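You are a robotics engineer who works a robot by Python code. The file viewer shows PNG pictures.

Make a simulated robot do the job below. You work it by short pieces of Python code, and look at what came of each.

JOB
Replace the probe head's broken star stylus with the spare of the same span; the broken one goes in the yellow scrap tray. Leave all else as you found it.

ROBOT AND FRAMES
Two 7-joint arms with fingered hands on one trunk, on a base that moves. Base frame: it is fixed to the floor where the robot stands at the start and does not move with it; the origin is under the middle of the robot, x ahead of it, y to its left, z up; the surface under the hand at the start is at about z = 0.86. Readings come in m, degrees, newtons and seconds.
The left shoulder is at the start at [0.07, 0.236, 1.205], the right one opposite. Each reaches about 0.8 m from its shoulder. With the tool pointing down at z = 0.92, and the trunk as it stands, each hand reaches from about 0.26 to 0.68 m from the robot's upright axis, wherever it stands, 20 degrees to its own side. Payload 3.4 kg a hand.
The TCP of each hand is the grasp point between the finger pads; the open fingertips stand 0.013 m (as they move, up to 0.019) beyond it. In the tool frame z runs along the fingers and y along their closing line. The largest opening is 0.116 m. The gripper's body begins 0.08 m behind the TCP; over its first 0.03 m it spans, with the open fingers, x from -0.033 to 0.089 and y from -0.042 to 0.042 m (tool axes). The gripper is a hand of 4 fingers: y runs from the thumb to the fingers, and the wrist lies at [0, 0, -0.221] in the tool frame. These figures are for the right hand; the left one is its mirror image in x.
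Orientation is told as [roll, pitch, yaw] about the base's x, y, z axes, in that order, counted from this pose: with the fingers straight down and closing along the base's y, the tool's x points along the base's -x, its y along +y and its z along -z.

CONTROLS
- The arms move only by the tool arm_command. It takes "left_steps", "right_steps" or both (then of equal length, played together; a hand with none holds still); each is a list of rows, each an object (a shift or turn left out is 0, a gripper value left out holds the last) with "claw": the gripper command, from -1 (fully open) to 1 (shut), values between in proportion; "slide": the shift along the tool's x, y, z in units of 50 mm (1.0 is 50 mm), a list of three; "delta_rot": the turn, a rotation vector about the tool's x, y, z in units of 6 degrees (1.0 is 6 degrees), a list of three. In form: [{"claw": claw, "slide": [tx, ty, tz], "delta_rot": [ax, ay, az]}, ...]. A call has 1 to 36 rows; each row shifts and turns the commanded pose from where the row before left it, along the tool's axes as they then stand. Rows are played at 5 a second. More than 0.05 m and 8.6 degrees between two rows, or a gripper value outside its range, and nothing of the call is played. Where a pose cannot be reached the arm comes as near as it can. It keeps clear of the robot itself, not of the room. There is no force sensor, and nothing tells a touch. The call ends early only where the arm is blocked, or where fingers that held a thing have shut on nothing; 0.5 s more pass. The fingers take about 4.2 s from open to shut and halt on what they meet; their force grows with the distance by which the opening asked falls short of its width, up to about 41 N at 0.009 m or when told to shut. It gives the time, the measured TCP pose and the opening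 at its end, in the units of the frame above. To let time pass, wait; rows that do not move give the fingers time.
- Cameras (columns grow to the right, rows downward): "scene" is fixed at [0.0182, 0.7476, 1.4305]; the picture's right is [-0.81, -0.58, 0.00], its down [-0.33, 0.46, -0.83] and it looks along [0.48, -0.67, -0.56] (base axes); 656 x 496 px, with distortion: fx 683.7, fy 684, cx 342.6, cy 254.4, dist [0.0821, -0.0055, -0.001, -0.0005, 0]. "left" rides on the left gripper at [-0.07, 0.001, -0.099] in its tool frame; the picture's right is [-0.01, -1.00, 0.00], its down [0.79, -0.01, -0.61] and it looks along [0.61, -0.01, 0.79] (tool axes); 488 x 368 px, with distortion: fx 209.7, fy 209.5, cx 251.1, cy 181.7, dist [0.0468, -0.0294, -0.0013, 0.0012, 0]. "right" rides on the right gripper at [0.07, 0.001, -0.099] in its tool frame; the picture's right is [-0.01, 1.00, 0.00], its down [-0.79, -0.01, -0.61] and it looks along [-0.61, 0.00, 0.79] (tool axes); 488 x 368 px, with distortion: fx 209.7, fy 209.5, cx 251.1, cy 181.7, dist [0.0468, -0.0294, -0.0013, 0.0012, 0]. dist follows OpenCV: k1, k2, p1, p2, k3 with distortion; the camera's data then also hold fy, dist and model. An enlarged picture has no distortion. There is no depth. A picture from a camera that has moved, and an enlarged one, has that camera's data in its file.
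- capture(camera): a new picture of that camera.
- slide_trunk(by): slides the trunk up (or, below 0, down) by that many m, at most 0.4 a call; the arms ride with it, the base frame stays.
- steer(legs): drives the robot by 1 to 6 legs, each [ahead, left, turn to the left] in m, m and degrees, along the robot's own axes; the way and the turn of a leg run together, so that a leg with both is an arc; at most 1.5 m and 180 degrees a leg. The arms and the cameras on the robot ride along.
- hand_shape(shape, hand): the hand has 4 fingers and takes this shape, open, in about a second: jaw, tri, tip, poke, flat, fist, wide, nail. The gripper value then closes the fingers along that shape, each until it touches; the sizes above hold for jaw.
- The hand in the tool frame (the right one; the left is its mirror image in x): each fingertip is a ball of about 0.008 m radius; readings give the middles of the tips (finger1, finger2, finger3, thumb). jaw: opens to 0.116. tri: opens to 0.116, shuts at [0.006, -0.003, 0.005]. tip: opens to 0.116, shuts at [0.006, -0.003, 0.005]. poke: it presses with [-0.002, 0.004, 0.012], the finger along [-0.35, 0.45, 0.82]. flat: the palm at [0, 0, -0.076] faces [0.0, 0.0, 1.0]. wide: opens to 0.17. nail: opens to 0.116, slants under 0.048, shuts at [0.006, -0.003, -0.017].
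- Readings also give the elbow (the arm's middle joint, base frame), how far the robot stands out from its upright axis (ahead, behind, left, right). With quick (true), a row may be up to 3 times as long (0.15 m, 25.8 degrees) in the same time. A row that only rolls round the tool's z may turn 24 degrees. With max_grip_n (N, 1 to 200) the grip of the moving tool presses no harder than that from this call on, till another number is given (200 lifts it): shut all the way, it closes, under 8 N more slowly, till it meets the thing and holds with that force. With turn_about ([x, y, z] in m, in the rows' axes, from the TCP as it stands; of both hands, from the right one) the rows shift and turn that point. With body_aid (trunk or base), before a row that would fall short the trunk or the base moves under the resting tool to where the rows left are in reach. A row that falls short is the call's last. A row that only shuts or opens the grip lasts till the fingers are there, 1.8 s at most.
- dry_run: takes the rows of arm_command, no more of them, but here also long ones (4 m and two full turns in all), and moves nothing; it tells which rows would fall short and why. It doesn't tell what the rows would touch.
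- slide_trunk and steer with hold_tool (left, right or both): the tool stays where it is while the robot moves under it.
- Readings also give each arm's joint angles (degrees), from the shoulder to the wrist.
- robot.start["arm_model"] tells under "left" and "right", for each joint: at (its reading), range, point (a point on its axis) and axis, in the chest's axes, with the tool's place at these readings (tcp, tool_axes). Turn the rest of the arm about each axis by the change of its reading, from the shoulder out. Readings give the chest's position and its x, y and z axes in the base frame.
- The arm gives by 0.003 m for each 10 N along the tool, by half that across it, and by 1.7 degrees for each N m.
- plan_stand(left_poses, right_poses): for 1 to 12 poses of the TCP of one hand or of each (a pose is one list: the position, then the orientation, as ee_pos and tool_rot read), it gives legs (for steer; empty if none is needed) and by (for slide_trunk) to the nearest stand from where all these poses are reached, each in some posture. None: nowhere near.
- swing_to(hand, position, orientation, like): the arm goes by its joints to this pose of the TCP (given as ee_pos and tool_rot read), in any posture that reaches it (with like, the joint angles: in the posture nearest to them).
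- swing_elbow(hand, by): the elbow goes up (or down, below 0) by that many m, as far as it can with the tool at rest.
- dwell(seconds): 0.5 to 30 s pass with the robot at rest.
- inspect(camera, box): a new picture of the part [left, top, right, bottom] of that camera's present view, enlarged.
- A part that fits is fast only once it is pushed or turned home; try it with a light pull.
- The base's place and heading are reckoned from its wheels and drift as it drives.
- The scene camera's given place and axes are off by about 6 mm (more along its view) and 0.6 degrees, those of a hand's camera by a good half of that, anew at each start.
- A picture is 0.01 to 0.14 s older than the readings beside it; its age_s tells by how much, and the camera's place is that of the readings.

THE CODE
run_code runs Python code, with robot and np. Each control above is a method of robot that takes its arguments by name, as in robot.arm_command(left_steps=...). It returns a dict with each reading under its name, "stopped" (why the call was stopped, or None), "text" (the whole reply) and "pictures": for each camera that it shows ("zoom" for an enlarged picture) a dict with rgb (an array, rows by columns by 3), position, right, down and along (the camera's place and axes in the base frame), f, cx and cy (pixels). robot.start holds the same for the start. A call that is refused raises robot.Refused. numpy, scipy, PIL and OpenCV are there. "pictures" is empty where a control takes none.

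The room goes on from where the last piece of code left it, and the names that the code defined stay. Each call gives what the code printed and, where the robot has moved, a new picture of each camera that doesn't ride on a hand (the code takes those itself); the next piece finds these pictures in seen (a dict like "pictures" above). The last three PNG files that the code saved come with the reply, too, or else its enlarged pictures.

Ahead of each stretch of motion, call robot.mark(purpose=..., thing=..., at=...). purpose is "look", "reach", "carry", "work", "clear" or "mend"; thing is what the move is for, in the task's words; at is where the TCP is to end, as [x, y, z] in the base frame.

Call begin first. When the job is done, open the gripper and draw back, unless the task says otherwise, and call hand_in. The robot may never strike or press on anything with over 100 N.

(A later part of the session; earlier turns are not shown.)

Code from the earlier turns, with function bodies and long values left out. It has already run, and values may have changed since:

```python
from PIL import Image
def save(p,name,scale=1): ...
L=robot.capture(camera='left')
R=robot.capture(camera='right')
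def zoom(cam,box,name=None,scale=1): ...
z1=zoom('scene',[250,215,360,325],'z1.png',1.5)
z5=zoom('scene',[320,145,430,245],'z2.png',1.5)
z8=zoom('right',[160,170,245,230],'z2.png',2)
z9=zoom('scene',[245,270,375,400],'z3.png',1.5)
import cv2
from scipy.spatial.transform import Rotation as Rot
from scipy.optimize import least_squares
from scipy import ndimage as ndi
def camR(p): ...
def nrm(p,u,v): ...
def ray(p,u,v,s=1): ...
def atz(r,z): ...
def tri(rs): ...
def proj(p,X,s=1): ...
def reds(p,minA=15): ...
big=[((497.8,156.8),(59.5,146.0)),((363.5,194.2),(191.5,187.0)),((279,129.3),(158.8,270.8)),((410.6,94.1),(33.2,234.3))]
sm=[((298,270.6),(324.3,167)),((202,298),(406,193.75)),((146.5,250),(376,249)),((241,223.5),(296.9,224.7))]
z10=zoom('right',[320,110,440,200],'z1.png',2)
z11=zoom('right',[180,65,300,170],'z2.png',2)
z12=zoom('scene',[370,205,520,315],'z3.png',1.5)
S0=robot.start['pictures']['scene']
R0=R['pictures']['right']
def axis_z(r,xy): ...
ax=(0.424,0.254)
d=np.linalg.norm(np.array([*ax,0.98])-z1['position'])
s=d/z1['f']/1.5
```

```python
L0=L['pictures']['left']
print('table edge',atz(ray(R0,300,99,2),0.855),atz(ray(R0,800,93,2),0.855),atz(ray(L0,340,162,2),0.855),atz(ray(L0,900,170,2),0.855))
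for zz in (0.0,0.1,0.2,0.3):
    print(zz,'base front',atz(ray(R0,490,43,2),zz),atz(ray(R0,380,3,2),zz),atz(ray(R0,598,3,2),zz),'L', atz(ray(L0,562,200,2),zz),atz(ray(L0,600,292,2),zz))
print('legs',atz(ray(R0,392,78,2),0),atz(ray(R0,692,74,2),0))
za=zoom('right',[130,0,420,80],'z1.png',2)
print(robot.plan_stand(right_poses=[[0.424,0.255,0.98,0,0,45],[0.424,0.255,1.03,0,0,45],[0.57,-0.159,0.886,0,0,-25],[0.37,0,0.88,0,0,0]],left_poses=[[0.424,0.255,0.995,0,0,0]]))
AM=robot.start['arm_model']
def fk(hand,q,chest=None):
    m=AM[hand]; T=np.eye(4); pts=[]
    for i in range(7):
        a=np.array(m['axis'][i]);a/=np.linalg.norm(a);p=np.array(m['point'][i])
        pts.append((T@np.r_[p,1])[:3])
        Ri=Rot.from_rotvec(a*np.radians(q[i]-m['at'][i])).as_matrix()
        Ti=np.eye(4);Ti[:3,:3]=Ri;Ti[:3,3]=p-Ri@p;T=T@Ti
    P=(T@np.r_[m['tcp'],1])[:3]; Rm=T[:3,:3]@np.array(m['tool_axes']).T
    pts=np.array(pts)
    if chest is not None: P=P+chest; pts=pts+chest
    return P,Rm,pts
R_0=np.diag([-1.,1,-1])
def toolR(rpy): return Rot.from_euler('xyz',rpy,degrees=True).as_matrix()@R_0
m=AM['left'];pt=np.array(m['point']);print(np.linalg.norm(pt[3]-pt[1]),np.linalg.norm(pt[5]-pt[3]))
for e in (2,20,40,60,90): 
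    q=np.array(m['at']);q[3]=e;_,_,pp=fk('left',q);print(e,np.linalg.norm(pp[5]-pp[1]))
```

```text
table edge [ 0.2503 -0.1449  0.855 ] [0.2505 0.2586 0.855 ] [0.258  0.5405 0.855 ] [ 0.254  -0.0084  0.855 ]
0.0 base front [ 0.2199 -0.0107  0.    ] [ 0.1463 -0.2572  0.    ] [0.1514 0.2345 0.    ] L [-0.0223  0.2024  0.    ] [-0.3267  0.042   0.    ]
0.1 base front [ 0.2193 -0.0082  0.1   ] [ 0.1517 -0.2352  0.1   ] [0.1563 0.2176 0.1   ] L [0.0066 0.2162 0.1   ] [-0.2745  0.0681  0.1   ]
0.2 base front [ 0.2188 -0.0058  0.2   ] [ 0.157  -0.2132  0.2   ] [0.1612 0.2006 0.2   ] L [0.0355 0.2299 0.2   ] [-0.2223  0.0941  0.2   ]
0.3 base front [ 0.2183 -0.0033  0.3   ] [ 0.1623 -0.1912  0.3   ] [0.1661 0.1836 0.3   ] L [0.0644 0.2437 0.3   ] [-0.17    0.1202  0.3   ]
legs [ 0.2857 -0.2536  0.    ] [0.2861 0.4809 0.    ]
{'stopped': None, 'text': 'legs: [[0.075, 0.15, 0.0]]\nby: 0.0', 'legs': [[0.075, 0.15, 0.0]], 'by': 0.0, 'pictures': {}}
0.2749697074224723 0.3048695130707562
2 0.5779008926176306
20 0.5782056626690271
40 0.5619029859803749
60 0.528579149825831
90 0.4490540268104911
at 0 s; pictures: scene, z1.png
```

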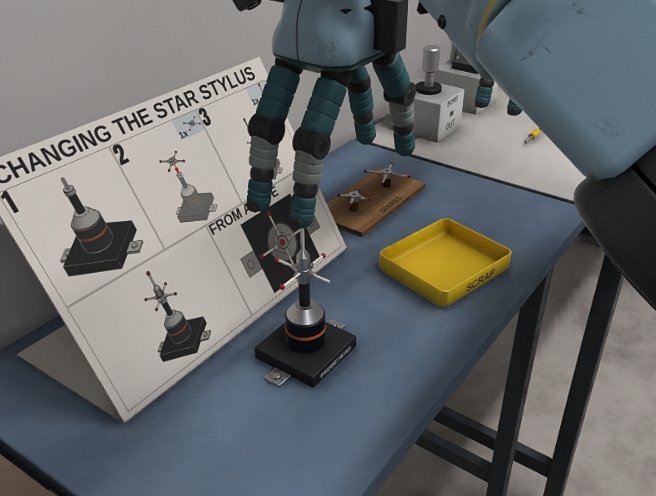

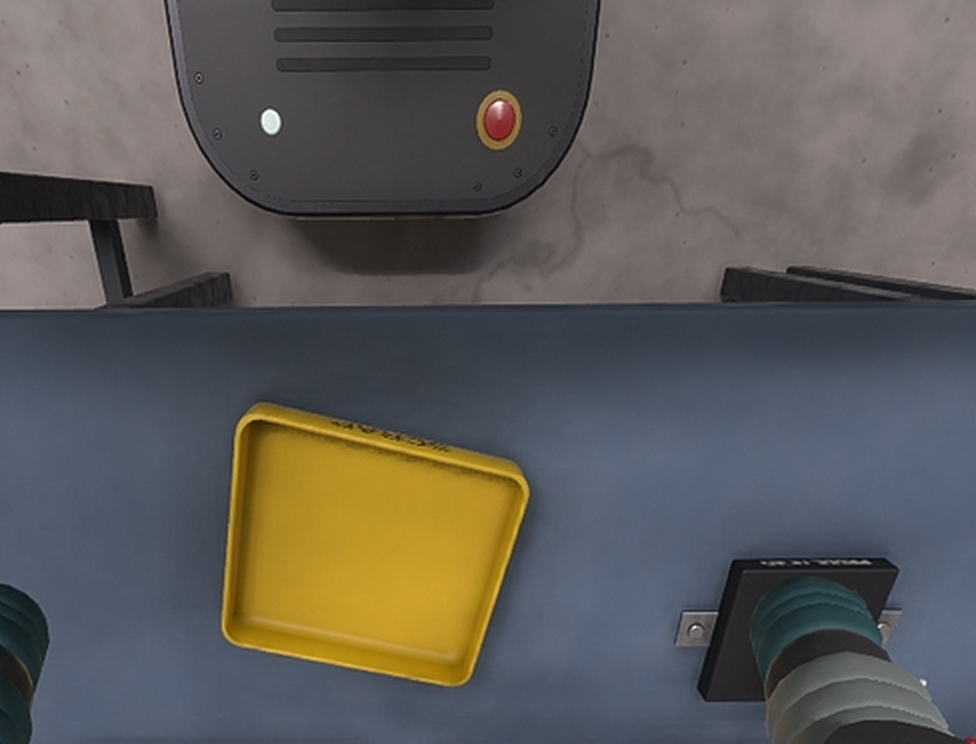

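```python
def ik(hand,P,Rm,chest,q0,elbow_z=None):
    rng=np.array(AM[hand]['range'])
    def f(q):
        p,r,pts=fk(hand,q,chest)
        e=[*(p-P)*100,*Rot.from_matrix(r@Rm.T).as_rotvec()*30]
        if elbow_z is not None: e.append((pts[3][2]-elbow_z)*3)
        e+=list((q-q0)*1e-4)
        return e
    s=least_squares(f,np.clip(q0,rng[:,0]+1.1,rng[:,1]-1.1),bounds=(rng[:,0]+1,rng[:,1]-1))
    p,r,pts=fk(hand,s.x,chest)
    return s.x,np.linalg.norm(p-P),pts
def segd(a,b,c,d):
    t=np.linspace(0,1,60)[:,None];A=a+(b-a)*t;B=c+(d-c)*t
    return np.linalg.norm(A[:,None]-B[None],axis=2).min()
cam=np.array(S0['position']);PR=np.array([0.424,0.255,0.985])
ch0=np.array(robot.start['chest position'])
np.set_printoptions(precision=3)
for dx,dy in [(0.02,0.10),(0.03,0.12),(0.03,0.15),(0.05,0.12)]:
    ch=ch0+[dx,dy,0];print('---',dx,dy)
    for ez in (1.12,1.2):
        q,e,pts=ik('right',np.array([0.424,0.255,0.985]),toolR([0,0,45]),ch,np.array([80,-10,-50,60,-60,100,-100.]),ez);print('R probe',q.round(),round(e,4),pts[3])
    for yw in (65.6,-24.4):
        q,e,pts=ik('right',np.array([0.57,-0.159,0.886]),toolR([0,0,yw]),ch,np.array([80,10,-50,60,-60,100,-100.]),1.1);print('R spare',yw,q.round(),round(e,4),pts[3])
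    for ez in (1.1,1.2,1.3,1.36):
        q,e,pts=ik('left',np.array([0.424,0.255,0.997]),toolR([0,0,-120]),ch,np.array([60,80,20,110,-60,90,-140.]),ez)
        print('L',q.round(),round(e,4),pts[3],'LOS',round(min(segd(pts[1],pts[3],cam,PR),segd(pts[3],pts[5],cam,PR)),3))
np.set_printoptions(precision=4)
```

```text
--- 0.02 0.1
R probe [ 145.  -22. -137.  115.  -99.    6. -171.] 0.0795 [ 0.248 -0.015  1.394]
R probe [ 145.  -22. -137.  115.  -99.    6. -171.] 0.0795 [ 0.248 -0.015  1.394]
R spare 65.6 [ 158.  -22. -146.  143. -121.   19. -171.] 0.2509 [ 0.203 -0.018  1.426]
R spare -24.4 [ 115.   33. -146.  103.  -94.   45. -171.] 0.0542 [ 0.315 -0.272  1.284]
L [ -65.  133.   65.  119.  -78.   77. -143.] 0.0001 [0.282 0.517 1.282] LOS 0.063
L [ -65.  133.   65.  119.  -78.   77. -143.] 0.0 [0.282 0.517 1.282] LOS 0.063
L [ -60.  135.   59.  119.  -75.   73. -144.] 0.0 [0.28  0.511 1.3  ] LOS 0.076
L [ -44.  145.   41.  119.  -62.   60. -150.] 0.0 [0.269 0.476 1.36 ] LOS 0.122
--- 0.03 0.12
R probe [ 148.  -22. -138.  118.  -99.    3. -171.] 0.0757 [0.248 0.005 1.402]
R probe [ 148.  -22. -138.  118.  -99.    3. -171.] 0.0757 [0.248 0.005 1.402]
R spare 65.6 [ 157.  -22. -146.  143. -120.   21. -171.] 0.2541 [0.219 0.002 1.423]
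R spare -24.4 [ 115.   37. -146.  105.  -97.   47. -171.] 0.0554 [ 0.316 -0.267  1.28 ]
L [ -65.  137.   66.  120.  -77.   76. -139.] 0.0 [0.301 0.526 1.286] LOS 0.062
L [ -65.  137.   66.  120.  -77.   76. -139.] 0.0 [0.301 0.526 1.286] LOS 0.062
L [ -61.  138.   62.  120.  -75.   73. -140.] 0.0 [0.299 0.521 1.3  ] LOS 0.07
L [ -47.  146.   46.  120.  -64.   61. -144.] 0.0 [0.288 0.492 1.353] LOS 0.106
--- 0.03 0.15
R probe [ 153.  -22. -146.  101. -163.  -40. -108.] 0.0407 [0.233 0.032 1.414]
R probe [ 153.  -22. -146.  101. -163.  -40. -108.] 0.0407 [0.233 0.032 1.414]
R spare 65.6 [ 155.  -22. -146.  143. -118.   24. -171.] 0.2696 [0.225 0.032 1.419]
R spare -24.4 [ 115.   41. -146.  106. -101.   48. -171.] 0.061 [ 0.307 -0.252  1.274]
L [ -65.  143.   66.  117.  -75.   74. -136.] 0.0 [0.317 0.53  1.294] LOS 0.058
L [ -65.  143.   66.  117.  -75.   74. -136.] 0.0 [0.317 0.53  1.294] LOS 0.058
L [ -63.  144.   65.  117.  -74.   73. -136.] 0.0 [0.316 0.528 1.3  ] LOS 0.061
L [ -58.  146.   59.  117.  -70.   68. -138.] 0.0001 [0.311 0.519 1.321] LOS 0.073
--- 0.05 0.12
R probe [ 148.  -22. -135.  120.  -97.    7. -171.] 0.074 [0.265 0.006 1.403]
R probe [ 148.  -22. -135.  120.  -97.    7. -171.] 0.074 [0.265 0.006 1.403]
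R spare 65.6 [ 156.  -22. -146.  143. -120.   21. -171.] 0.2423 [0.242 0.002 1.421]
R spare -24.4 [ 116.   39. -146.  108.  -97.   48. -171.] 0.0518 [ 0.33  -0.275  1.281]
L [ -65.  135.   67.  124.  -78.   76. -136.] 0.0001 [0.316 0.532 1.284] LOS 0.061
L [ -65.  135.   67.  124.  -78.   76. -136.] 0.0 [0.316 0.532 1.284] LOS 0.061
L [ -60.  136.   62.  124.  -76.   73. -137.] 0.0 [0.313 0.527 1.3  ] LOS 0.07
L [ -44.  145.   45.  124.  -65.   60. -142.] 0.0 [0.3   0.495 1.36 ] LOS 0.107
at 0 s; pictures: none, as the robot has not moved
```

```python
def ikm(hand,P,Rm,chest,q0,elbow_z=None,n=6):
    rng=np.array(AM[hand]['range']).copy();rng[6]=[-400,400]
    rs=np.random.RandomState(0);best=None
    def f(q):
        p,r,pts=fk(hand,q,chest)
        e=[*(p-P)*100,*Rot.from_matrix(r@Rm.T).as_rotvec()*30]
        if elbow_z is not None: e.append((pts[3][2]-elbow_z)*3)
        e+=list((q-q0)*1e-4)
        return e
    for k in range(n):
        qi=np.clip(q0+(rs.randn(7)*25 if k else 0),rng[:,0]+1.1,rng[:,1]-1.1)
        s=least_squares(f,qi,bounds=(rng[:,0]+1,rng[:,1]-1),max_nfev=40)
        if best is None or s.cost<best.cost: best=s
        if best.cost<1e-3: break
    p,r,pts=fk(hand,best.x,chest)
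    return best.x,np.linalg.norm(p-P),pts
np.set_printoptions(precision=3)
qR=np.array(AM['right']['at']);qL=np.array(AM['left']['at'])
for dx,dy in [(0.03,0.10),(0.05,0.12),(0.075,0.15)]:
    ch=ch0+[dx,dy,0];print('---',dx,dy)
    for ez in (1.12,1.2):
        q,e,pts=ikm('right',np.array([0.424,0.255,0.985]),toolR([0,0,-45]),ch,np.array([80,-10,-70,60,-70,100,-150.]),ez,3);print('R probe',q.round(),round(e,4),pts[3])
    for yw in (-114.4,):
        q,e,pts=ikm('right',np.array([0.57,-0.159,0.886]),toolR([0,0,yw]),ch,np.array([70,20,-70,70,-70,100,-120.]),1.1,3);print('R spare',yw,q.round(),round(e,4),pts[3])
    for ez in (1.1,1.2,1.3):
        q,e,pts=ikm('left',np.array([0.424,0.255,0.997]),toolR([0,0,-120]),ch,np.array([70,40,-60,120,-70,100,-140.]),ez,3)
        print('L',q.round(),round(e,4),pts[3],'LOS',round(min(segd(pts[1],pts[3],cam,PR),segd(pts[3],pts[5],cam,PR)),3))
np.set_printoptions(precision=4)
```

```text
--- 0.03 0.1
R probe [  68.  -18.  -66.   69. -123.  109. -148.] 0.0 [ 0.337 -0.024  1.12 ]
R probe [  89.  -14.  -88.   69.  -92.   91. -142.] 0.0 [ 0.359 -0.043  1.2  ]
R spare -114.4 [  59.   41.  -60.   80. -114.   94. -124.] 0.0 [ 0.298 -0.296  1.1  ]
L [  57.   42.  -52.  121. -104.  114. -142.] 0.0 [0.292 0.504 1.101] LOS 0.041
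L [  88.   51.  -85.  121.  -89.   93. -140.] 0.0 [0.295 0.531 1.2  ] LOS 0.013
L [ 121.   46. -121.  121.  -75.   73. -142.] 0.0 [0.287 0.515 1.3  ] LOS 0.075
--- 0.05 0.12
R probe [  69.  -12.  -70.   80. -116.  109. -141.] 0.0 [ 0.368 -0.032  1.12 ]
R probe [  89.   -8.  -89.   80.  -91.   91. -137.] 0.0 [ 0.386 -0.047  1.2  ]
R spare -114.4 [  56.   47.  -58.   86. -113.   94. -124.] 0.0 [ 0.298 -0.297  1.1  ]
L [  58.   40.  -54.  124. -103.  114. -136.] 0.0 [0.319 0.516 1.101] LOS 0.03
L [  88.   48.  -85.  124.  -89.   93. -134.] 0.0 [0.323 0.542 1.2  ] LOS 0.017
L [ 120.   44. -118.  124.  -76.   73. -137.] 0.0 [0.313 0.527 1.3  ] LOS 0.07
--- 0.075 0.15
R probe [  70.   -4.  -73.   93. -110.  108. -134.] 0.0 [ 0.402 -0.037  1.12 ]
R probe [  89.   -1.  -89.   93.  -91.   91. -131.] 0.0 [ 0.418 -0.05   1.2  ]
R spare -114.4 [  50.   53.  -53.   92. -112.   93. -125.] 0.0 [ 0.295 -0.291  1.1  ]
L [  60.   36.  -58.  127. -102.  114. -128.] 0.0 [0.357 0.528 1.101] LOS 0.016
L [  88.   43.  -85.  127.  -89.   93. -126.] 0.0 [0.364 0.553 1.2  ] LOS 0.022
L [ 117.   39. -114.  127.  -76.   73. -129.] 0.0 [0.352 0.54  1.3  ] LOS 0.061
at 0 s; pictures: none, as the robot has not moved
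```

```python
robot.mark(purpose='reach',thing='centre stylus of the probe head',at=[0.424,0.255,0.997])
r=robot.steer(legs=[[0.05,0.10,0]]); print(r['text'])
r=robot.hand_shape(shape='tri',hand='left'); print(r['text'])
last=r
p=robot.capture(camera='left');print(p['text']);save(p['pictures']['left'],'l.png',2)
```

```text
t: 1.7
left_ee_pos: [0.3337, 0.4837, 1.2056]
left_tool_rot: [-0.4, 0.2, 0.0]
left_opening: 0.1158
left_shape: jaw
left_fingertips: [[-0.0186, 0.0658, 0.0044], [0.0194, 0.0664, 0.0052], [0.0192, -0.0655, 0.0052], [-0.0188, -0.0656, 0.0044]]
left_joint angles: [38.5, 114.4, -3.7, 119.6, -52.9, 109.9, -63.0]
left_elbow: [0.071, 0.5859, 1.3115]
right_ee_pos: [0.3344, 0.1235, 1.1621]
right_tool_rot: [-0.3, 0.2, 0.2]
right_opening: 0.1159
right_shape: jaw
right_fingertips: [[0.0193, 0.066, 0.0045], [-0.0193, 0.0661, 0.0043], [-0.0187, -0.0657, 0.0049], [0.0198, -0.0654, 0.0048]]
right_joint angles: [96.1, 7.6, -61.1, 110.3, -72.5, 115.2, -161.8]
right_elbow: [0.3932, -0.1476, 1.2484]
trunk travel left (down, up): [-0.712, 0.228]
robot x, y, heading: [0.0483, 0.1003, 0.1]
stands out: [0.407, 0.263, 0.564, 0.312]
chest position: [0.0528, 0.1043, 1.2051]
chest axes: [[1.0, 0.0016, -0.0025], [-0.0016, 1.0, -0.0033], [0.0025, 0.0033, 1.0]]
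t: 2.6
left_ee_pos: [0.3331, 0.4814, 1.2081]
left_tool_rot: [-0.1, 0.1, 0.0]
left_opening: 0.1158
left_shape: tri
left_fingertips: [[-0.0186, 0.0658, 0.0044], [0.0194, 0.0664, 0.0052], [0.0192, -0.0655, 0.0052], [-0.0188, -0.0656, 0.0044]]
left_joint angles: [38.5, 114.5, -3.6, 119.7, -52.9, 109.9, -62.9]
left_elbow: [0.071, 0.5859, 1.3115]
right_ee_pos: [0.3339, 0.1206, 1.1631]
right_tool_rot: [-0.1, 0.1, 0.0]
right_opening: 0.1159
right_shape: jaw
right_fingertips: [[0.0193, 0.066, 0.0045], [-0.0193, 0.0661, 0.0043], [-0.0187, -0.0657, 0.0049], [0.0198, -0.0654, 0.0048]]
right_joint angles: [96.1, 7.7, -61.0, 110.4, -72.5, 115.2, -161.7]
right_elbow: [0.3928, -0.147, 1.2497]
trunk travel left (down, up): [-0.712, 0.228]
robot x, y, heading: [0.0483, 0.1003, 0.1]
stands out: [0.406, 0.263, 0.562, 0.315]
chest position: [0.0509, 0.1017, 1.2052]
chest axes: [[1.0, 0.0015, -0.0016], [-0.0015, 1.0, -0.0012], [0.0016, 0.0012, 1.0]]
taken
at 3 s; pictures: scene, l.png
```

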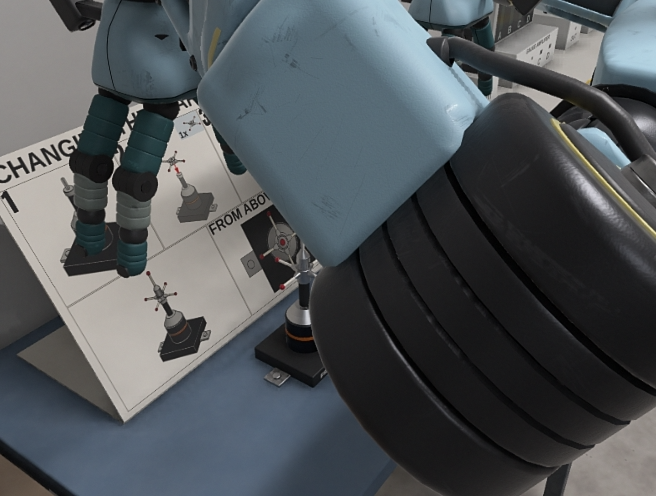

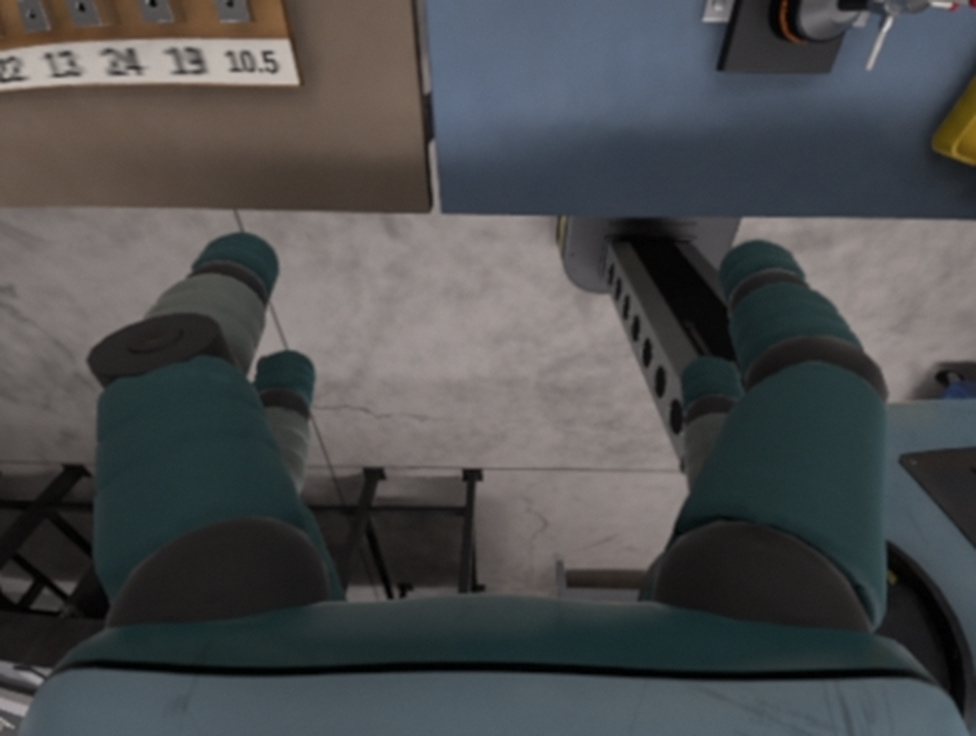

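```python
def pose(r,h): return np.array(r[h+'_ee_pos'],float),toolR(r[h+'_tool_rot'])
def Rz(a): return Rot.from_euler('z',a,degrees=True).as_matrix()
def rows_from(poses,P0,R0_,claws=None):
    rows=[]
    for i,(P,Rm) in enumerate(poses):
        row={'slide':(R0_.T@(P-P0)/0.05).tolist(),'delta_rot':(np.degrees(Rot.from_matrix(R0_.T@Rm).as_rotvec())/6).tolist()}
        if claws is not None and claws[i] is not None: row['claw']=float(claws[i])
        rows.append(row);P0,R0_=P,Rm
    return rows
def ease(n):
    if n<3: return np.arange(1,n+1)/n
    w=np.ones(n);w[0]=w[-1]=0.5
    return np.cumsum(w)/w.sum()
def line(P0,y0,P1,y1,n):
    return [(np.array(P0)+(np.array(P1)-np.array(P0))*s,toolR([0,0,y0+(y1-y0)*s])) for s in ease(n)]
def claw_for(op): return 1-2*op/0.116
def brief(r,hs=('left','right')):
    print('t',r['t'],'stopped',r['stopped'],'chest',r['chest position'])
    for h in hs: print(h,r[h+'_ee_pos'],r[h+'_tool_rot'],'op',r[h+'_opening'],'q',r[h+'_joint angles'],'elb',r[h+'_elbow'],'\n   tips',r[h+'_fingertips'])
ch=np.array(last['chest position'])
for ez in (1.33,1.37,1.40):
    q,e,pts=ikm('left',np.array([0.41,0.33,1.15]),toolR([0,0,-15]),ch,np.array([130,45,-110,110,-70,90,-60.]),ez,3);print(q.round(),e,pts[3])
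    q2,e,pts=ikm('left',np.array([0.424,0.255,0.997]),toolR([0,0,-140]),ch,np.array([130,45,-120,120,-70,70,-160.]),ez,3);print('  ',q2.round(),e,pts[3],min(segd(pts[1],pts[3],cam,PR),segd(pts[3],pts[5],cam,PR)))
pR=robot.capture(camera='right')['pictures']['right'];save(pR,'r.png',2)
```

```text
[ 147.   60. -121.  121.  -57.   95.  -50.] 1.4262423070665702e-08 [0.2158 0.5613 1.33  ]
   [ 130.   43. -130.  126.  -71.   67. -162.] 3.2950887372799007e-09 [0.2944 0.5074 1.33  ] 0.09580432328508867
[ 163.   53. -139.  121.  -51.   87.  -56.] 2.429382550867269e-08 [0.1927 0.5438 1.37  ]
   [ 140.   36. -140.  126.  -63.   58. -166.] 6.929566344195535e-09 [0.2856 0.4804 1.37  ] 0.12375444782674354
[ 168.   49. -146.  121.  -47.   83.  -60.] 9.211756840626495e-06 [0.1811 0.5305 1.39  ]
   [ 145.   30. -146.  126.  -57.   52. -170.] 6.075666021354558e-06 [0.279  0.4592 1.3923] 0.13992564907100166
at 3 s; pictures: r.png
```

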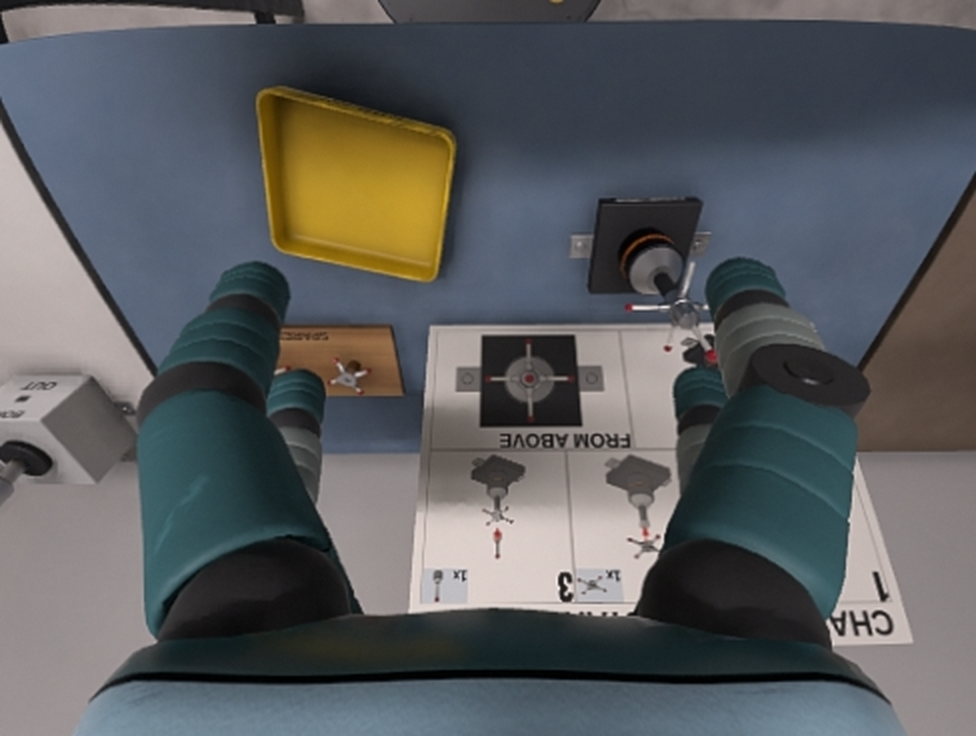

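```python
from PIL import ImageDraw
from scipy.spatial import ConvexHull
def fitball(p,uv,rpx,search=2.2):
    a=p['rgb'].astype(np.float32);H,W=a.shape[:2]
    u,v=uv;w=int(rpx*(search+1.3)+4)
    x0,y0=max(0,int(u-w)),max(0,int(v-w));x1,y1=min(W,int(u+w+1)),min(H,int(v+w+1))
    if x1-x0<6 or y1-y0<6: return None
    S=4;c=cv2.resize(a[y0:y1,x0:x1],None,fx=S,fy=S,interpolation=cv2.INTER_CUBIC)
    c=cv2.GaussianBlur(c,(0,0),1.5)
    red=c[...,0]-0.5*(c[...,1]+c[...,2])*1.25-np.maximum(c[...,1]-c[...,2],0)*1.5
    if red.max()<20: return None
    m=red>0.35*np.median(red[red>0.5*red.max()])
    lab,n=ndi.label(m);best=None
    for i in range(1,n+1):
        ys,xs=np.nonzero(lab==i)
        if len(xs)<0.3*np.pi*(rpx*S)**2: continue
        d=np.hypot((xs.mean()+.5)/S-.5+x0-u,(ys.mean()+.5)/S-.5+y0-v)
        if best is None or d<best[0]: best=(d,i)
    if best is None or best[0]>rpx*search+2: return None
    mm=ndi.binary_fill_holes(lab==best[1]).astype(np.uint8)
    cs,_=cv2.findContours(mm,cv2.RETR_EXTERNAL,cv2.CHAIN_APPROX_NONE);pts=max(cs,key=len)[:,0].astype(float)
    k=(pts[:,0]>1)&(pts[:,1]>1)&(pts[:,0]<mm.shape[1]-2)&(pts[:,1]<mm.shape[0]-2);pts=pts[k]
    if len(pts)<20: return None
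    pts=(pts+.5)/S-.5+[x0,y0]
    D=np.c_[(pts[:,0]-p['cx'])/p['f'],(pts[:,1]-p['cy'])/p['f'],np.ones(len(pts))];D/=np.linalg.norm(D,axis=1)[:,None]
    rs=np.random.RandomState(1);bb=None;tol=max(0.35,rpx*0.03)/p['f']
    for _ in range(200):
        s=D[rs.choice(len(D),3,replace=False)];nn=np.cross(s[1]-s[0],s[2]-s[0]);ln=np.linalg.norm(nn)
        if ln<1e-14: continue
        nn/=ln;nn*=np.sign(nn[2]);ang=np.arccos(np.clip(D@nn,-1,1));a0=np.arccos(np.clip(s[0]@nn,-1,1))
        if not 0.4<a0*p['f']/rpx<1.6: continue
        inl=np.abs(ang-a0)<tol;sc=inl.sum()-1.0*(ang>a0+2*tol).sum()
        if bb is None or sc>bb[0]: bb=(sc,inl)
    if bb is None: return None
    Di=D[bb[1]];nn=np.linalg.lstsq(Di,np.ones(len(Di)),rcond=None)[0];ca=1/np.linalg.norm(nn);nn*=ca
    return dict(uv=np.array([nn[0]/nn[2]*p['f']+p['cx'],nn[1]/nn[2]*p['f']+p['cy']]),n=nn,ang=float(np.arccos(min(ca,1))),frac=float(bb[1].mean()))
PTS={'s-y':np.array([0.4235,0.218,0.977]),'s+x':np.array([0.4615,0.256,0.977]),'s+y':np.array([0.4235,0.294,0.977]),'top':np.array([0.4235,0.256,1.04])}
RAD={'top':0.004}
OBS=[]
def look(camn,X,half,name=None,scale=1.5):
    full=robot.capture(camera=camn)['pictures'][camn]
    H,W=full['rgb'].shape[:2]
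    uv=proj(full,X);hp=max(half*full['f']/np.linalg.norm(np.array(X)-full['position']),H/12.)
    box=[max(0,uv[0]-hp),max(0,uv[1]-hp),min(W,uv[0]+hp),min(H,uv[1]+hp)]
    return zoom(camn,[int(round(b)) for b in box],name,scale)
def detect(p,camn,names,tag,search=2.2,name=None,scale=1.5,store=True,pts=None):
    pts=PTS if pts is None else pts
    im=Image.fromarray(p['rgb']).resize((int(p['rgb'].shape[1]*scale),int(p['rgb'].shape[0]*scale)),Image.LANCZOS);dr=ImageDraw.Draw(im);out={}
    pc=corr(p,camn)
    for n in names:
        uv=proj(pc,pts[n]);dist=np.linalg.norm(pts[n]-pc['position']);rp=RAD.get(n,0.003)*p['f']/dist
        b=fitball(p,uv,rp,search)
        if b is None: print('  ',n,'none',uv.round(1));continue
        print('  ',n,b['uv'].round(2),'d',(b['uv']-uv).round(1),'r_mm %.2f'%(b['ang']*dist*1000),'frac %.2f'%b['frac'])
        c=(b['uv']+.5)*scale-.5;rr=b['ang']*p['f']*scale;dr.ellipse([c[0]-rr,c[1]-rr,c[0]+rr,c[1]+rr],outline=(0,255,0))
        out[n]=b
        if store: OBS.append(dict(cam=camn,tag=tag,pt=n,n=b['n'],pos=np.array(p['position'],float),R=camR(p),frac=b['frac'],ang=b['ang']))
    if name: im.save(name)
    return out
CAL={'scene':np.zeros(6),'left':np.zeros(6),'right':np.zeros(6)}
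def corr(p,camn):
    c=CAL[camn];Rm=camR(p);q=dict(p);q['position']=np.array(p['position'])+Rm@c[:3];R2=Rm@Rot.from_rotvec(c[3:]).as_matrix()
    q['right'],q['down'],q['along']=R2.T;return q
ps=look('scene',[0.424,0.255,1.005],0.05);pr=look('right',[0.424,0.255,1.0],0.06)
print(reds(ps),reds(pr))
detect(z1,'scene',['s-y','s+x','s+y'],'S0')
detect(ps,'scene',['s+x','s+y','top'],'S1',name='z1.png')
detect(pr,'right',['s-y','s+x','top'],'R1',name='z2.png',scale=2)
```

```text
[(137.64, 49.0, 12.29, 393, np.float64(138.09), np.float64(49.24)), (214.67, 209.34, 16.99, 709, np.float64(215.79), np.float64(209.13)), (98.54, 290.61, 12.86, 409, np.float64(98.24), np.float64(290.86)), (187.44, 308.88, 13.36, 458, np.float64(185.78), np.float64(307.88)), (213.43, 462.17, 15.25, 665, np.float64(213.75), np.float64(462.72))] [(92.72, 156.28, 9.61, 277, np.float64(92.81), np.float64(156.59)), (188.99, 258.41, 9.12, 201, np.float64(188.5), np.float64(259.17)), (296.8, 275.66, 15.25, 589, np.float64(295.02), np.float64(275.44))]
   s-y [411.11 184.28] d [2.1 0.9] r_mm 2.78 frac 0.66
   s+x [202.63 203.77] d [1.5 0.8] r_mm 2.78 frac 0.77
   s+y [223.93 328.48] d [3.1 1.1] r_mm 2.80 frac 0.99
   s+x [187.34 308.26] d [1.9 1.2] r_mm 2.77 frac 0.77
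   s+y [213.71 462.41] d [4.  1.6] r_mm 2.81 frac 1.00
   top none [319.2 103.3]
   s-y [ 92.8  156.74] d [-4.1 10.4] r_mm 2.81 frac 1.00
   s+x [188.91 257.99] d [-3.5 10.8] r_mm 2.80 frac 0.77
   top [297.94 275.04] d [-4.1 10.5] r_mm 3.80 frac 0.68
at 3 s; pictures: z1.png, z2.png
```

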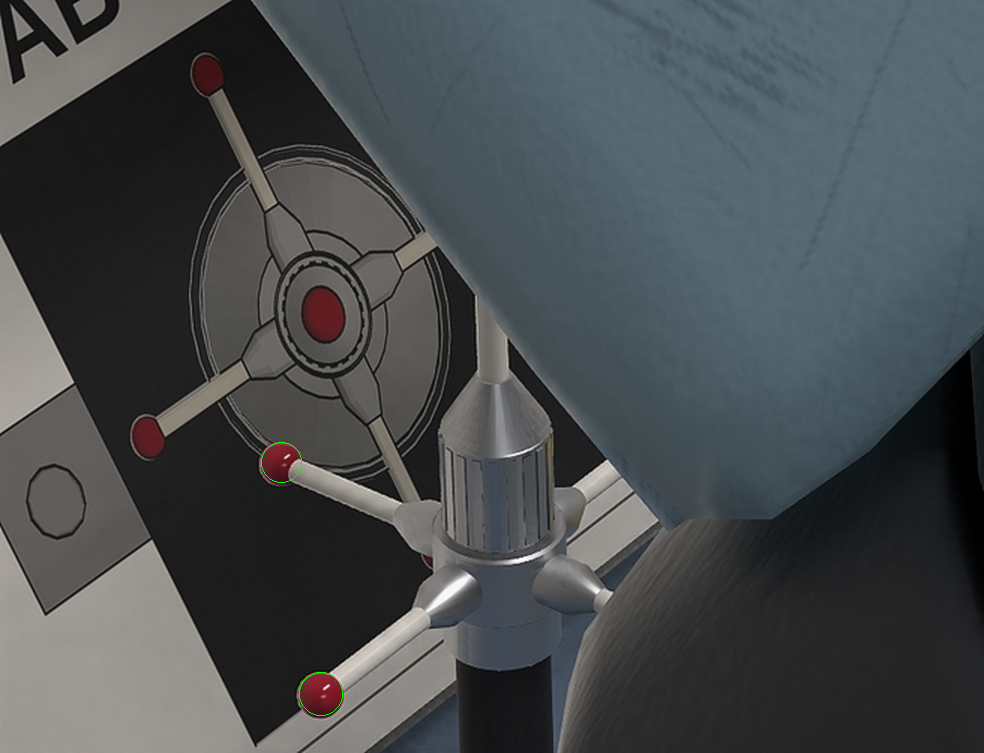

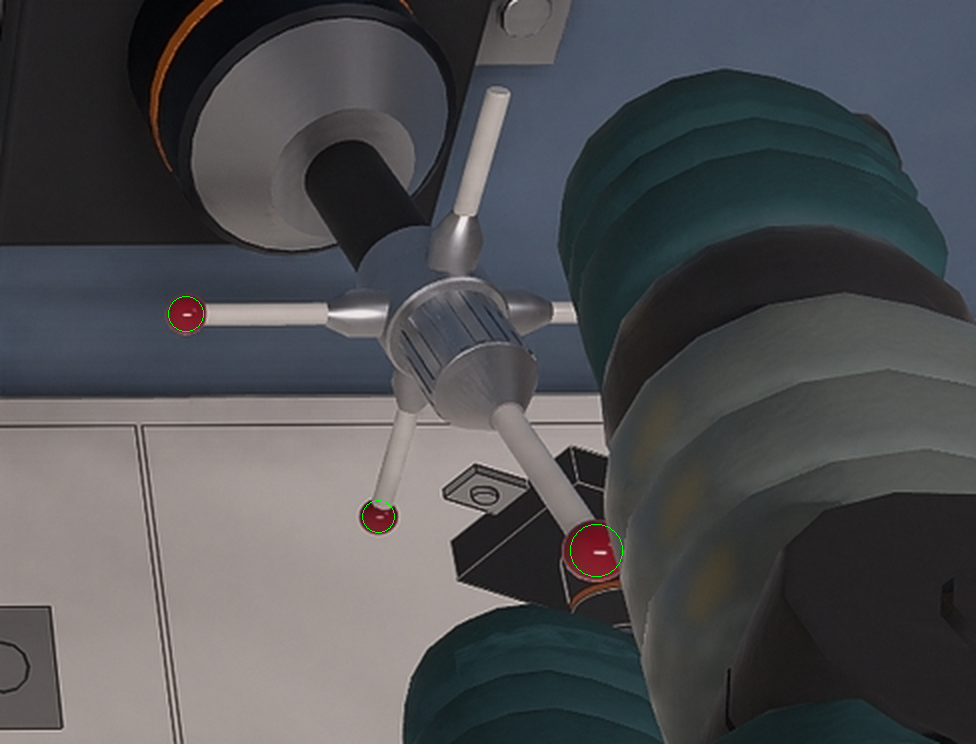

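```python
qa=np.array(last['left_joint angles']);qb=np.array([147,60,-121,121,-57,95,-50.])
for s in np.linspace(0,1,7):
    P,Rm,pts=fk('left',qa+(qb-qa)*s,ch);print(P,Rm[:,2],pts[3])
P0,R0_=pose(last,'left')
rows=rows_from(line(P0,0,[0.41,0.33,1.15],-15,6)+line([0.41,0.33,1.15],-15,[0.424,0.255,1.07],-130,16)+line([0.424,0.255,1.07],-130,[0.424,0.255,0.997],-130,3),P0,R0_)
print(robot.dry_run(left_steps=rows))
```

```text
[0.3309 0.4788 1.2097] [ 0.0016  0.002  -1.    ] [0.0715 0.5854 1.3114]
[0.3451 0.4658 1.1819] [ 0.0332 -0.197  -0.9798] [0.0817 0.6026 1.2622]
[0.3664 0.4307 1.1637] [ 0.0237 -0.3295 -0.9439] [0.114  0.6099 1.2294]
[0.3848 0.3853 1.1558] [-0.0158 -0.3711 -0.9285] [0.1567 0.6079 1.2215]
[0.3954 0.3445 1.1525] [-0.0511 -0.317  -0.9471] [0.1958 0.5978 1.24  ]
[0.4015 0.3225 1.149 ] [-0.0511 -0.1816 -0.9821] [0.2188 0.5812 1.2798]
[0.4086 0.3293 1.1482] [-0.0112  0.0045 -0.9999] [0.2172 0.5603 1.3309]
{'stopped': None, 'text': 'every row is in reach\nleft fingertips at the last pose, as now bent (base frame): [[0.462, 0.197, 0.992], [0.486, 0.226, 0.992], [0.385, 0.311, 0.992], [0.361, 0.282, 0.992]]', 'every row is in reach': '', 'left fingertips at the last pose, as now bent (base frame)': [[0.462, 0.197, 0.992], [0.486, 0.226, 0.992], [0.385, 0.311, 0.992], [0.361, 0.282, 0.992]], 'pictures': {}}
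at 3 s; pictures: scene
```

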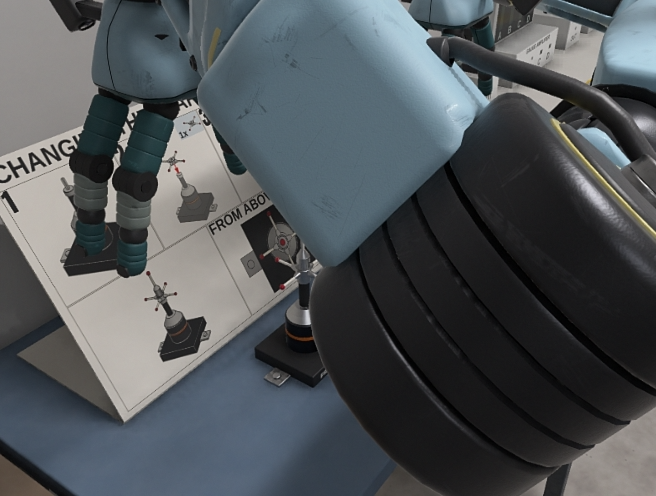

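```python
r=robot.hand_shape(shape='tip',hand='right');last=r
CMD={h:pose(last,h) for h in ('left','right')}
def go(left=None,right=None,lc=None,rc=None,dry=False,**kw):
    global last
    args={}
    if left is not None: args['left_steps']=rows_from(left,*CMD['left'],lc)
    if right is not None: args['right_steps']=rows_from(right,*CMD['right'],rc)
    if dry: 
        d=robot.dry_run(**args);print(d['text']);return 'every row is in reach' in d['text']
    r=robot.arm_command(**args,**kw);last=r
    if left is not None: CMD['left']=left[-1]
    if right is not None: CMD['right']=right[-1]
    if r['stopped']: print('STOPPED',r['text'])
    return r
n=7
lp=line(CMD['left'][0],0,[0.41,0.32,1.14],-15,n);rp=line(CMD['right'][0],0,[0.36,0.04,1.11],-10,n)
if go(lp,rp,dry=True):
    r=go(lp,rp,lc=[claw_for(0.075)]*n,rc=[claw_for(0.075)]*n);brief(r)
    print(r['pictures'].keys())
    save(robot.capture(camera='left')['pictures']['left'],'l.png',2);save(robot.capture(camera='right')['pictures']['right'],'r.png',2)
    pl=look('left',[0.424,0.255,1.0],0.06);detect(pl,'left',list(PTS),'L2',name='z1.png',scale=2)
```

```text
every row is in reach
left fingertips at the last pose, as now bent (base frame): [[0.444, 0.377, 1.135], [0.408, 0.387, 1.135], [0.373, 0.26, 1.135], [0.41, 0.25, 1.135]]
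right fingertips at the last pose, as now bent (base frame): [[0.352, 0.107, 1.105], [0.389, 0.1, 1.105], [0.366, -0.03, 1.105], [0.329, -0.023, 1.105]]
t 6.2 stopped None chest [0.052, 0.1018, 1.2049]
left [0.4093, 0.3188, 1.1387] [-0.1, 0.0, -15.0] op 0.0756 q [-11.8, 134.2, 33.5, 122.8, -45.4, 79.2, -58.6] elb [0.1832, 0.523, 1.3988] 
   tips [[-0.0188, 0.045, 0.0046], [0.0191, 0.0451, 0.0053], [0.0184, -0.0452, 0.005], [-0.0188, -0.0462, 0.0047]]
right [0.3577, 0.0381, 1.1102] [0.2, 0.1, -9.9] op 0.075 q [97.5, 31.5, -71.2, 124.7, -71.4, 104.5, -163.3] elb [0.3627, -0.2541, 1.2454] 
   tips [[0.0185, 0.0453, 0.0048], [-0.0186, 0.0452, 0.0042], [-0.0187, -0.0445, 0.0046], [0.0187, -0.0451, 0.0048]]
dict_keys([])
   s-y [367.05 131.92] d [10.4 -3.8] r_mm 2.80 frac 0.80
   s+x [214.89   8.56] d [ 6.6 -8.7] r_mm 2.98 frac 0.77
   s+y [ 97.48 205.81] d [ 1.4 -2.8] r_mm 2.94 frac 0.84
   top [283.65 218.34] d [ 6.  -2.9] r_mm 3.88 frac 1.00
at 6 s; pictures: scene, l.png, r.png, z1.png
```

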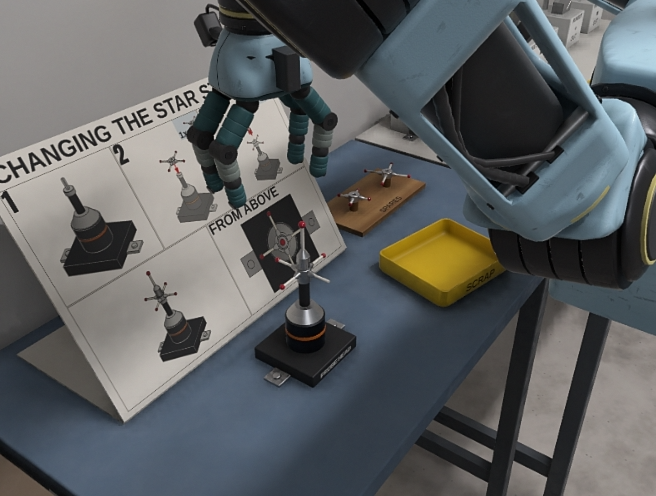

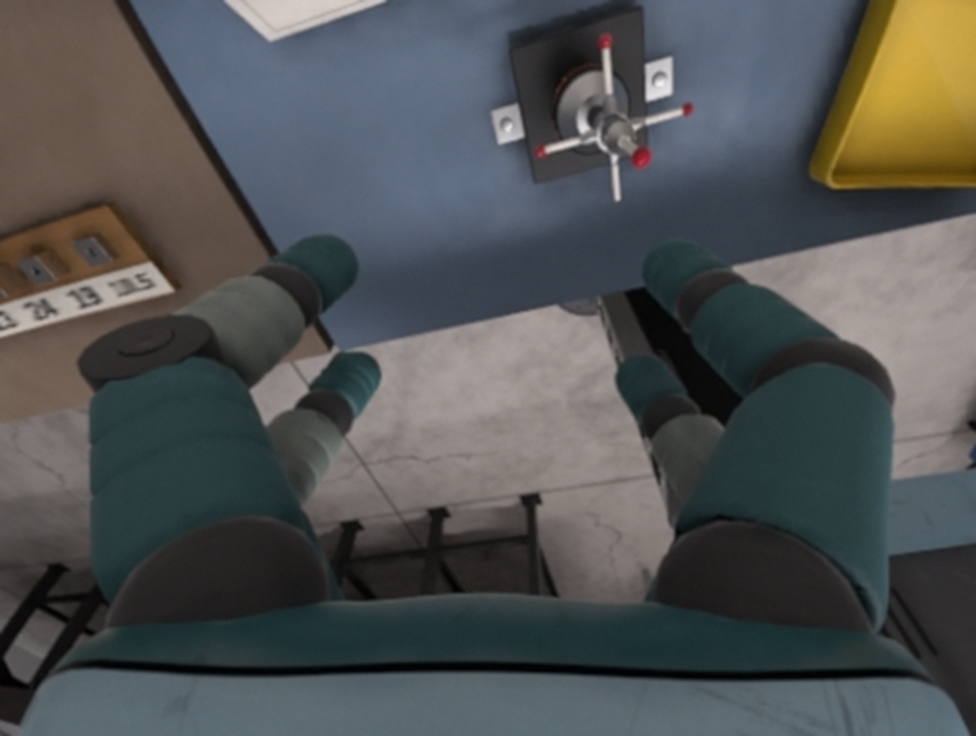

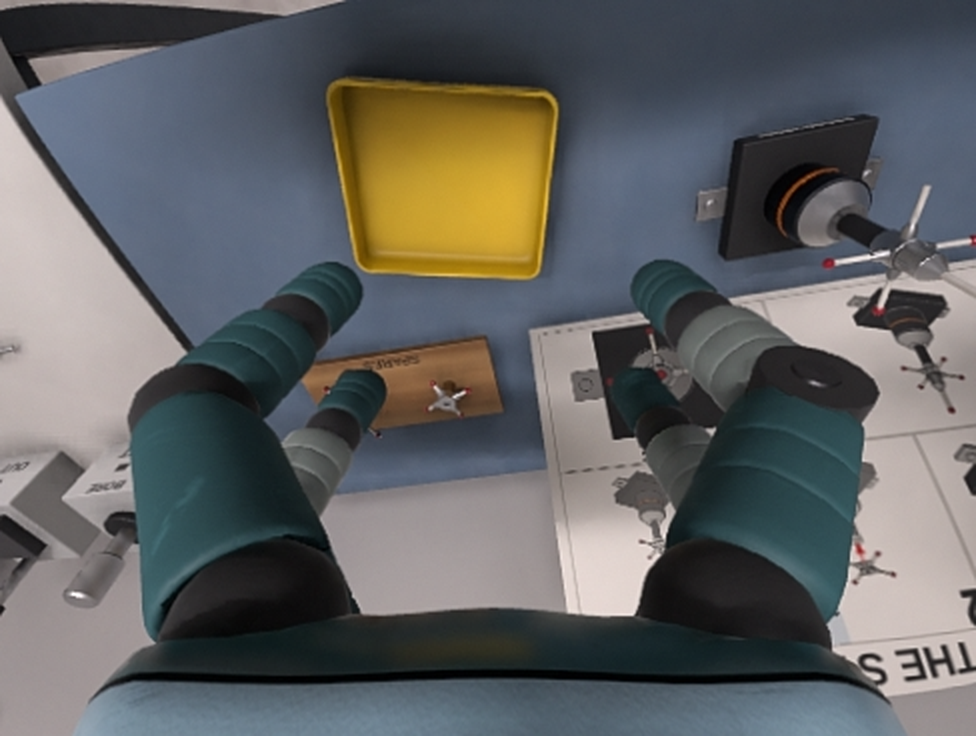

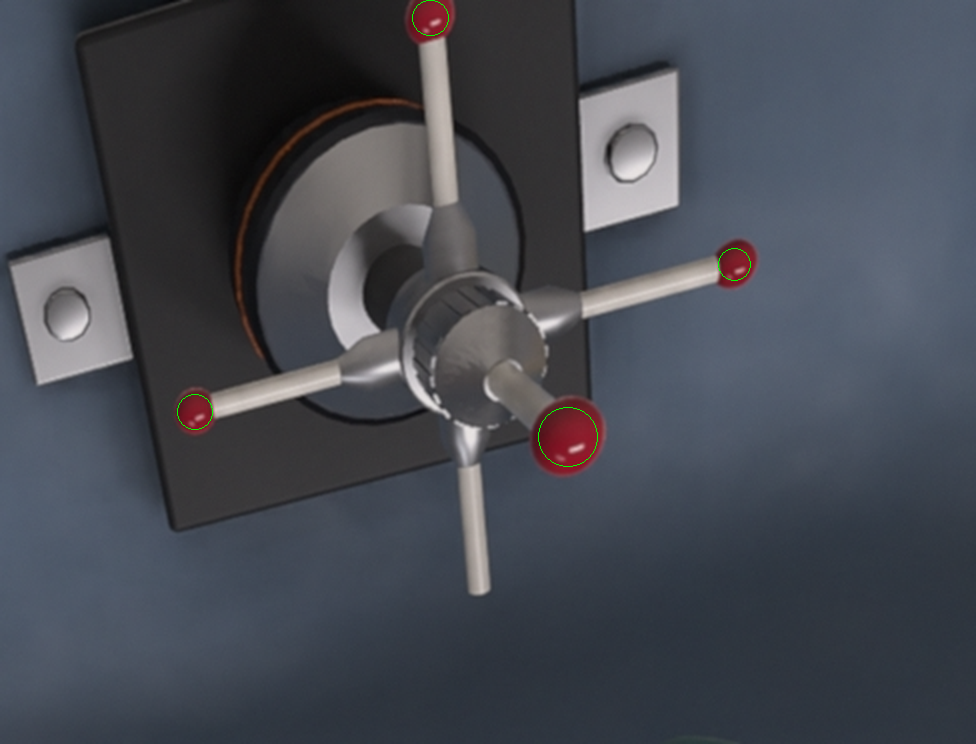

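```python
ps=look('scene',[0.424,0.255,1.005],0.05);detect(ps,'scene',list(PTS),'S2');PS_init=ps
pr=look('right',[0.424,0.255,0.99],0.07);detect(pr,'right',['s-y','s+x'],'R2');PR_init=pr
n=9
lp=line(CMD['left'][0],-15,[0.421,0.275,1.105],-75,n)
if go(lp,dry=True):
    r=go(lp,lc=[claw_for(0.042)]*n);brief(r)
    save(robot.capture(camera='left')['pictures']['left'],'l.png',2)
    pl=look('left',[0.424,0.255,1.0],0.065);detect(pl,'left',list(PTS),'L3',name='z1.png',scale=2)
```

```text
s-y [445.   284.08] d [2.6 1.3] r_mm 2.81 frac 0.64
   s+x [187.53 308.12] d [2.1 1. ] r_mm 2.77 frac 0.77
   s+y [213.78 462.4 ] d [4.1 1.6] r_mm 2.80 frac 1.00
   top [324.66 109.52] d [5.4 6.2] r_mm 3.70 frac 0.92
   s-y [ 89.91 198.52] d [-3.7  8.2] r_mm 2.83 frac 1.00
   s+x [190.69 294.08] d [-2.3  8.4] r_mm 2.87 frac 0.77
every row is in reach
left fingertips at the last pose, as now bent (base frame): [[0.468, 0.267, 1.1], [0.458, 0.303, 1.1], [0.371, 0.28, 1.1], [0.38, 0.243, 1.1]]
t 8.4 stopped None chest [0.0523, 0.1017, 1.2049]
left [0.4212, 0.2744, 1.105] [0.1, -0.1, -75.1] op 0.0426 q [-27.8, 136.1, 46.4, 122.6, -51.8, 76.0, -108.1] elb [0.2342, 0.5098, 1.3842] 
   tips [[-0.0196, 0.0283, 0.0033], [0.02, 0.0285, 0.0043], [0.0194, -0.0289, 0.004], [-0.0188, -0.0289, 0.0039]]
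right [0.3578, 0.0379, 1.1102] [0.2, 0.1, -9.9] op 0.075 q [97.5, 31.5, -71.2, 124.7, -71.3, 104.5, -163.2] elb [0.3638, -0.256, 1.2477] 
   tips [[0.0185, 0.0453, 0.0048], [-0.0186, 0.0452, 0.0042], [-0.0187, -0.0445, 0.0046], [0.0187, -0.0451, 0.0048]]
   s-y [285.12  33.25] d [ 8.4 -9.6] r_mm 2.99 frac 0.89
   s+x [134.98 132.3 ] d [ 1.2 -5.5] r_mm 3.00 frac 0.78
   s+y [218.52 274.53] d [3.2 0.6] r_mm 2.77 frac 0.80
   top [250.98 224.2 ] d [ 5.5 -2.9] r_mm 3.94 frac 1.00
at 8 s; pictures: scene, l.png, z1.png
```

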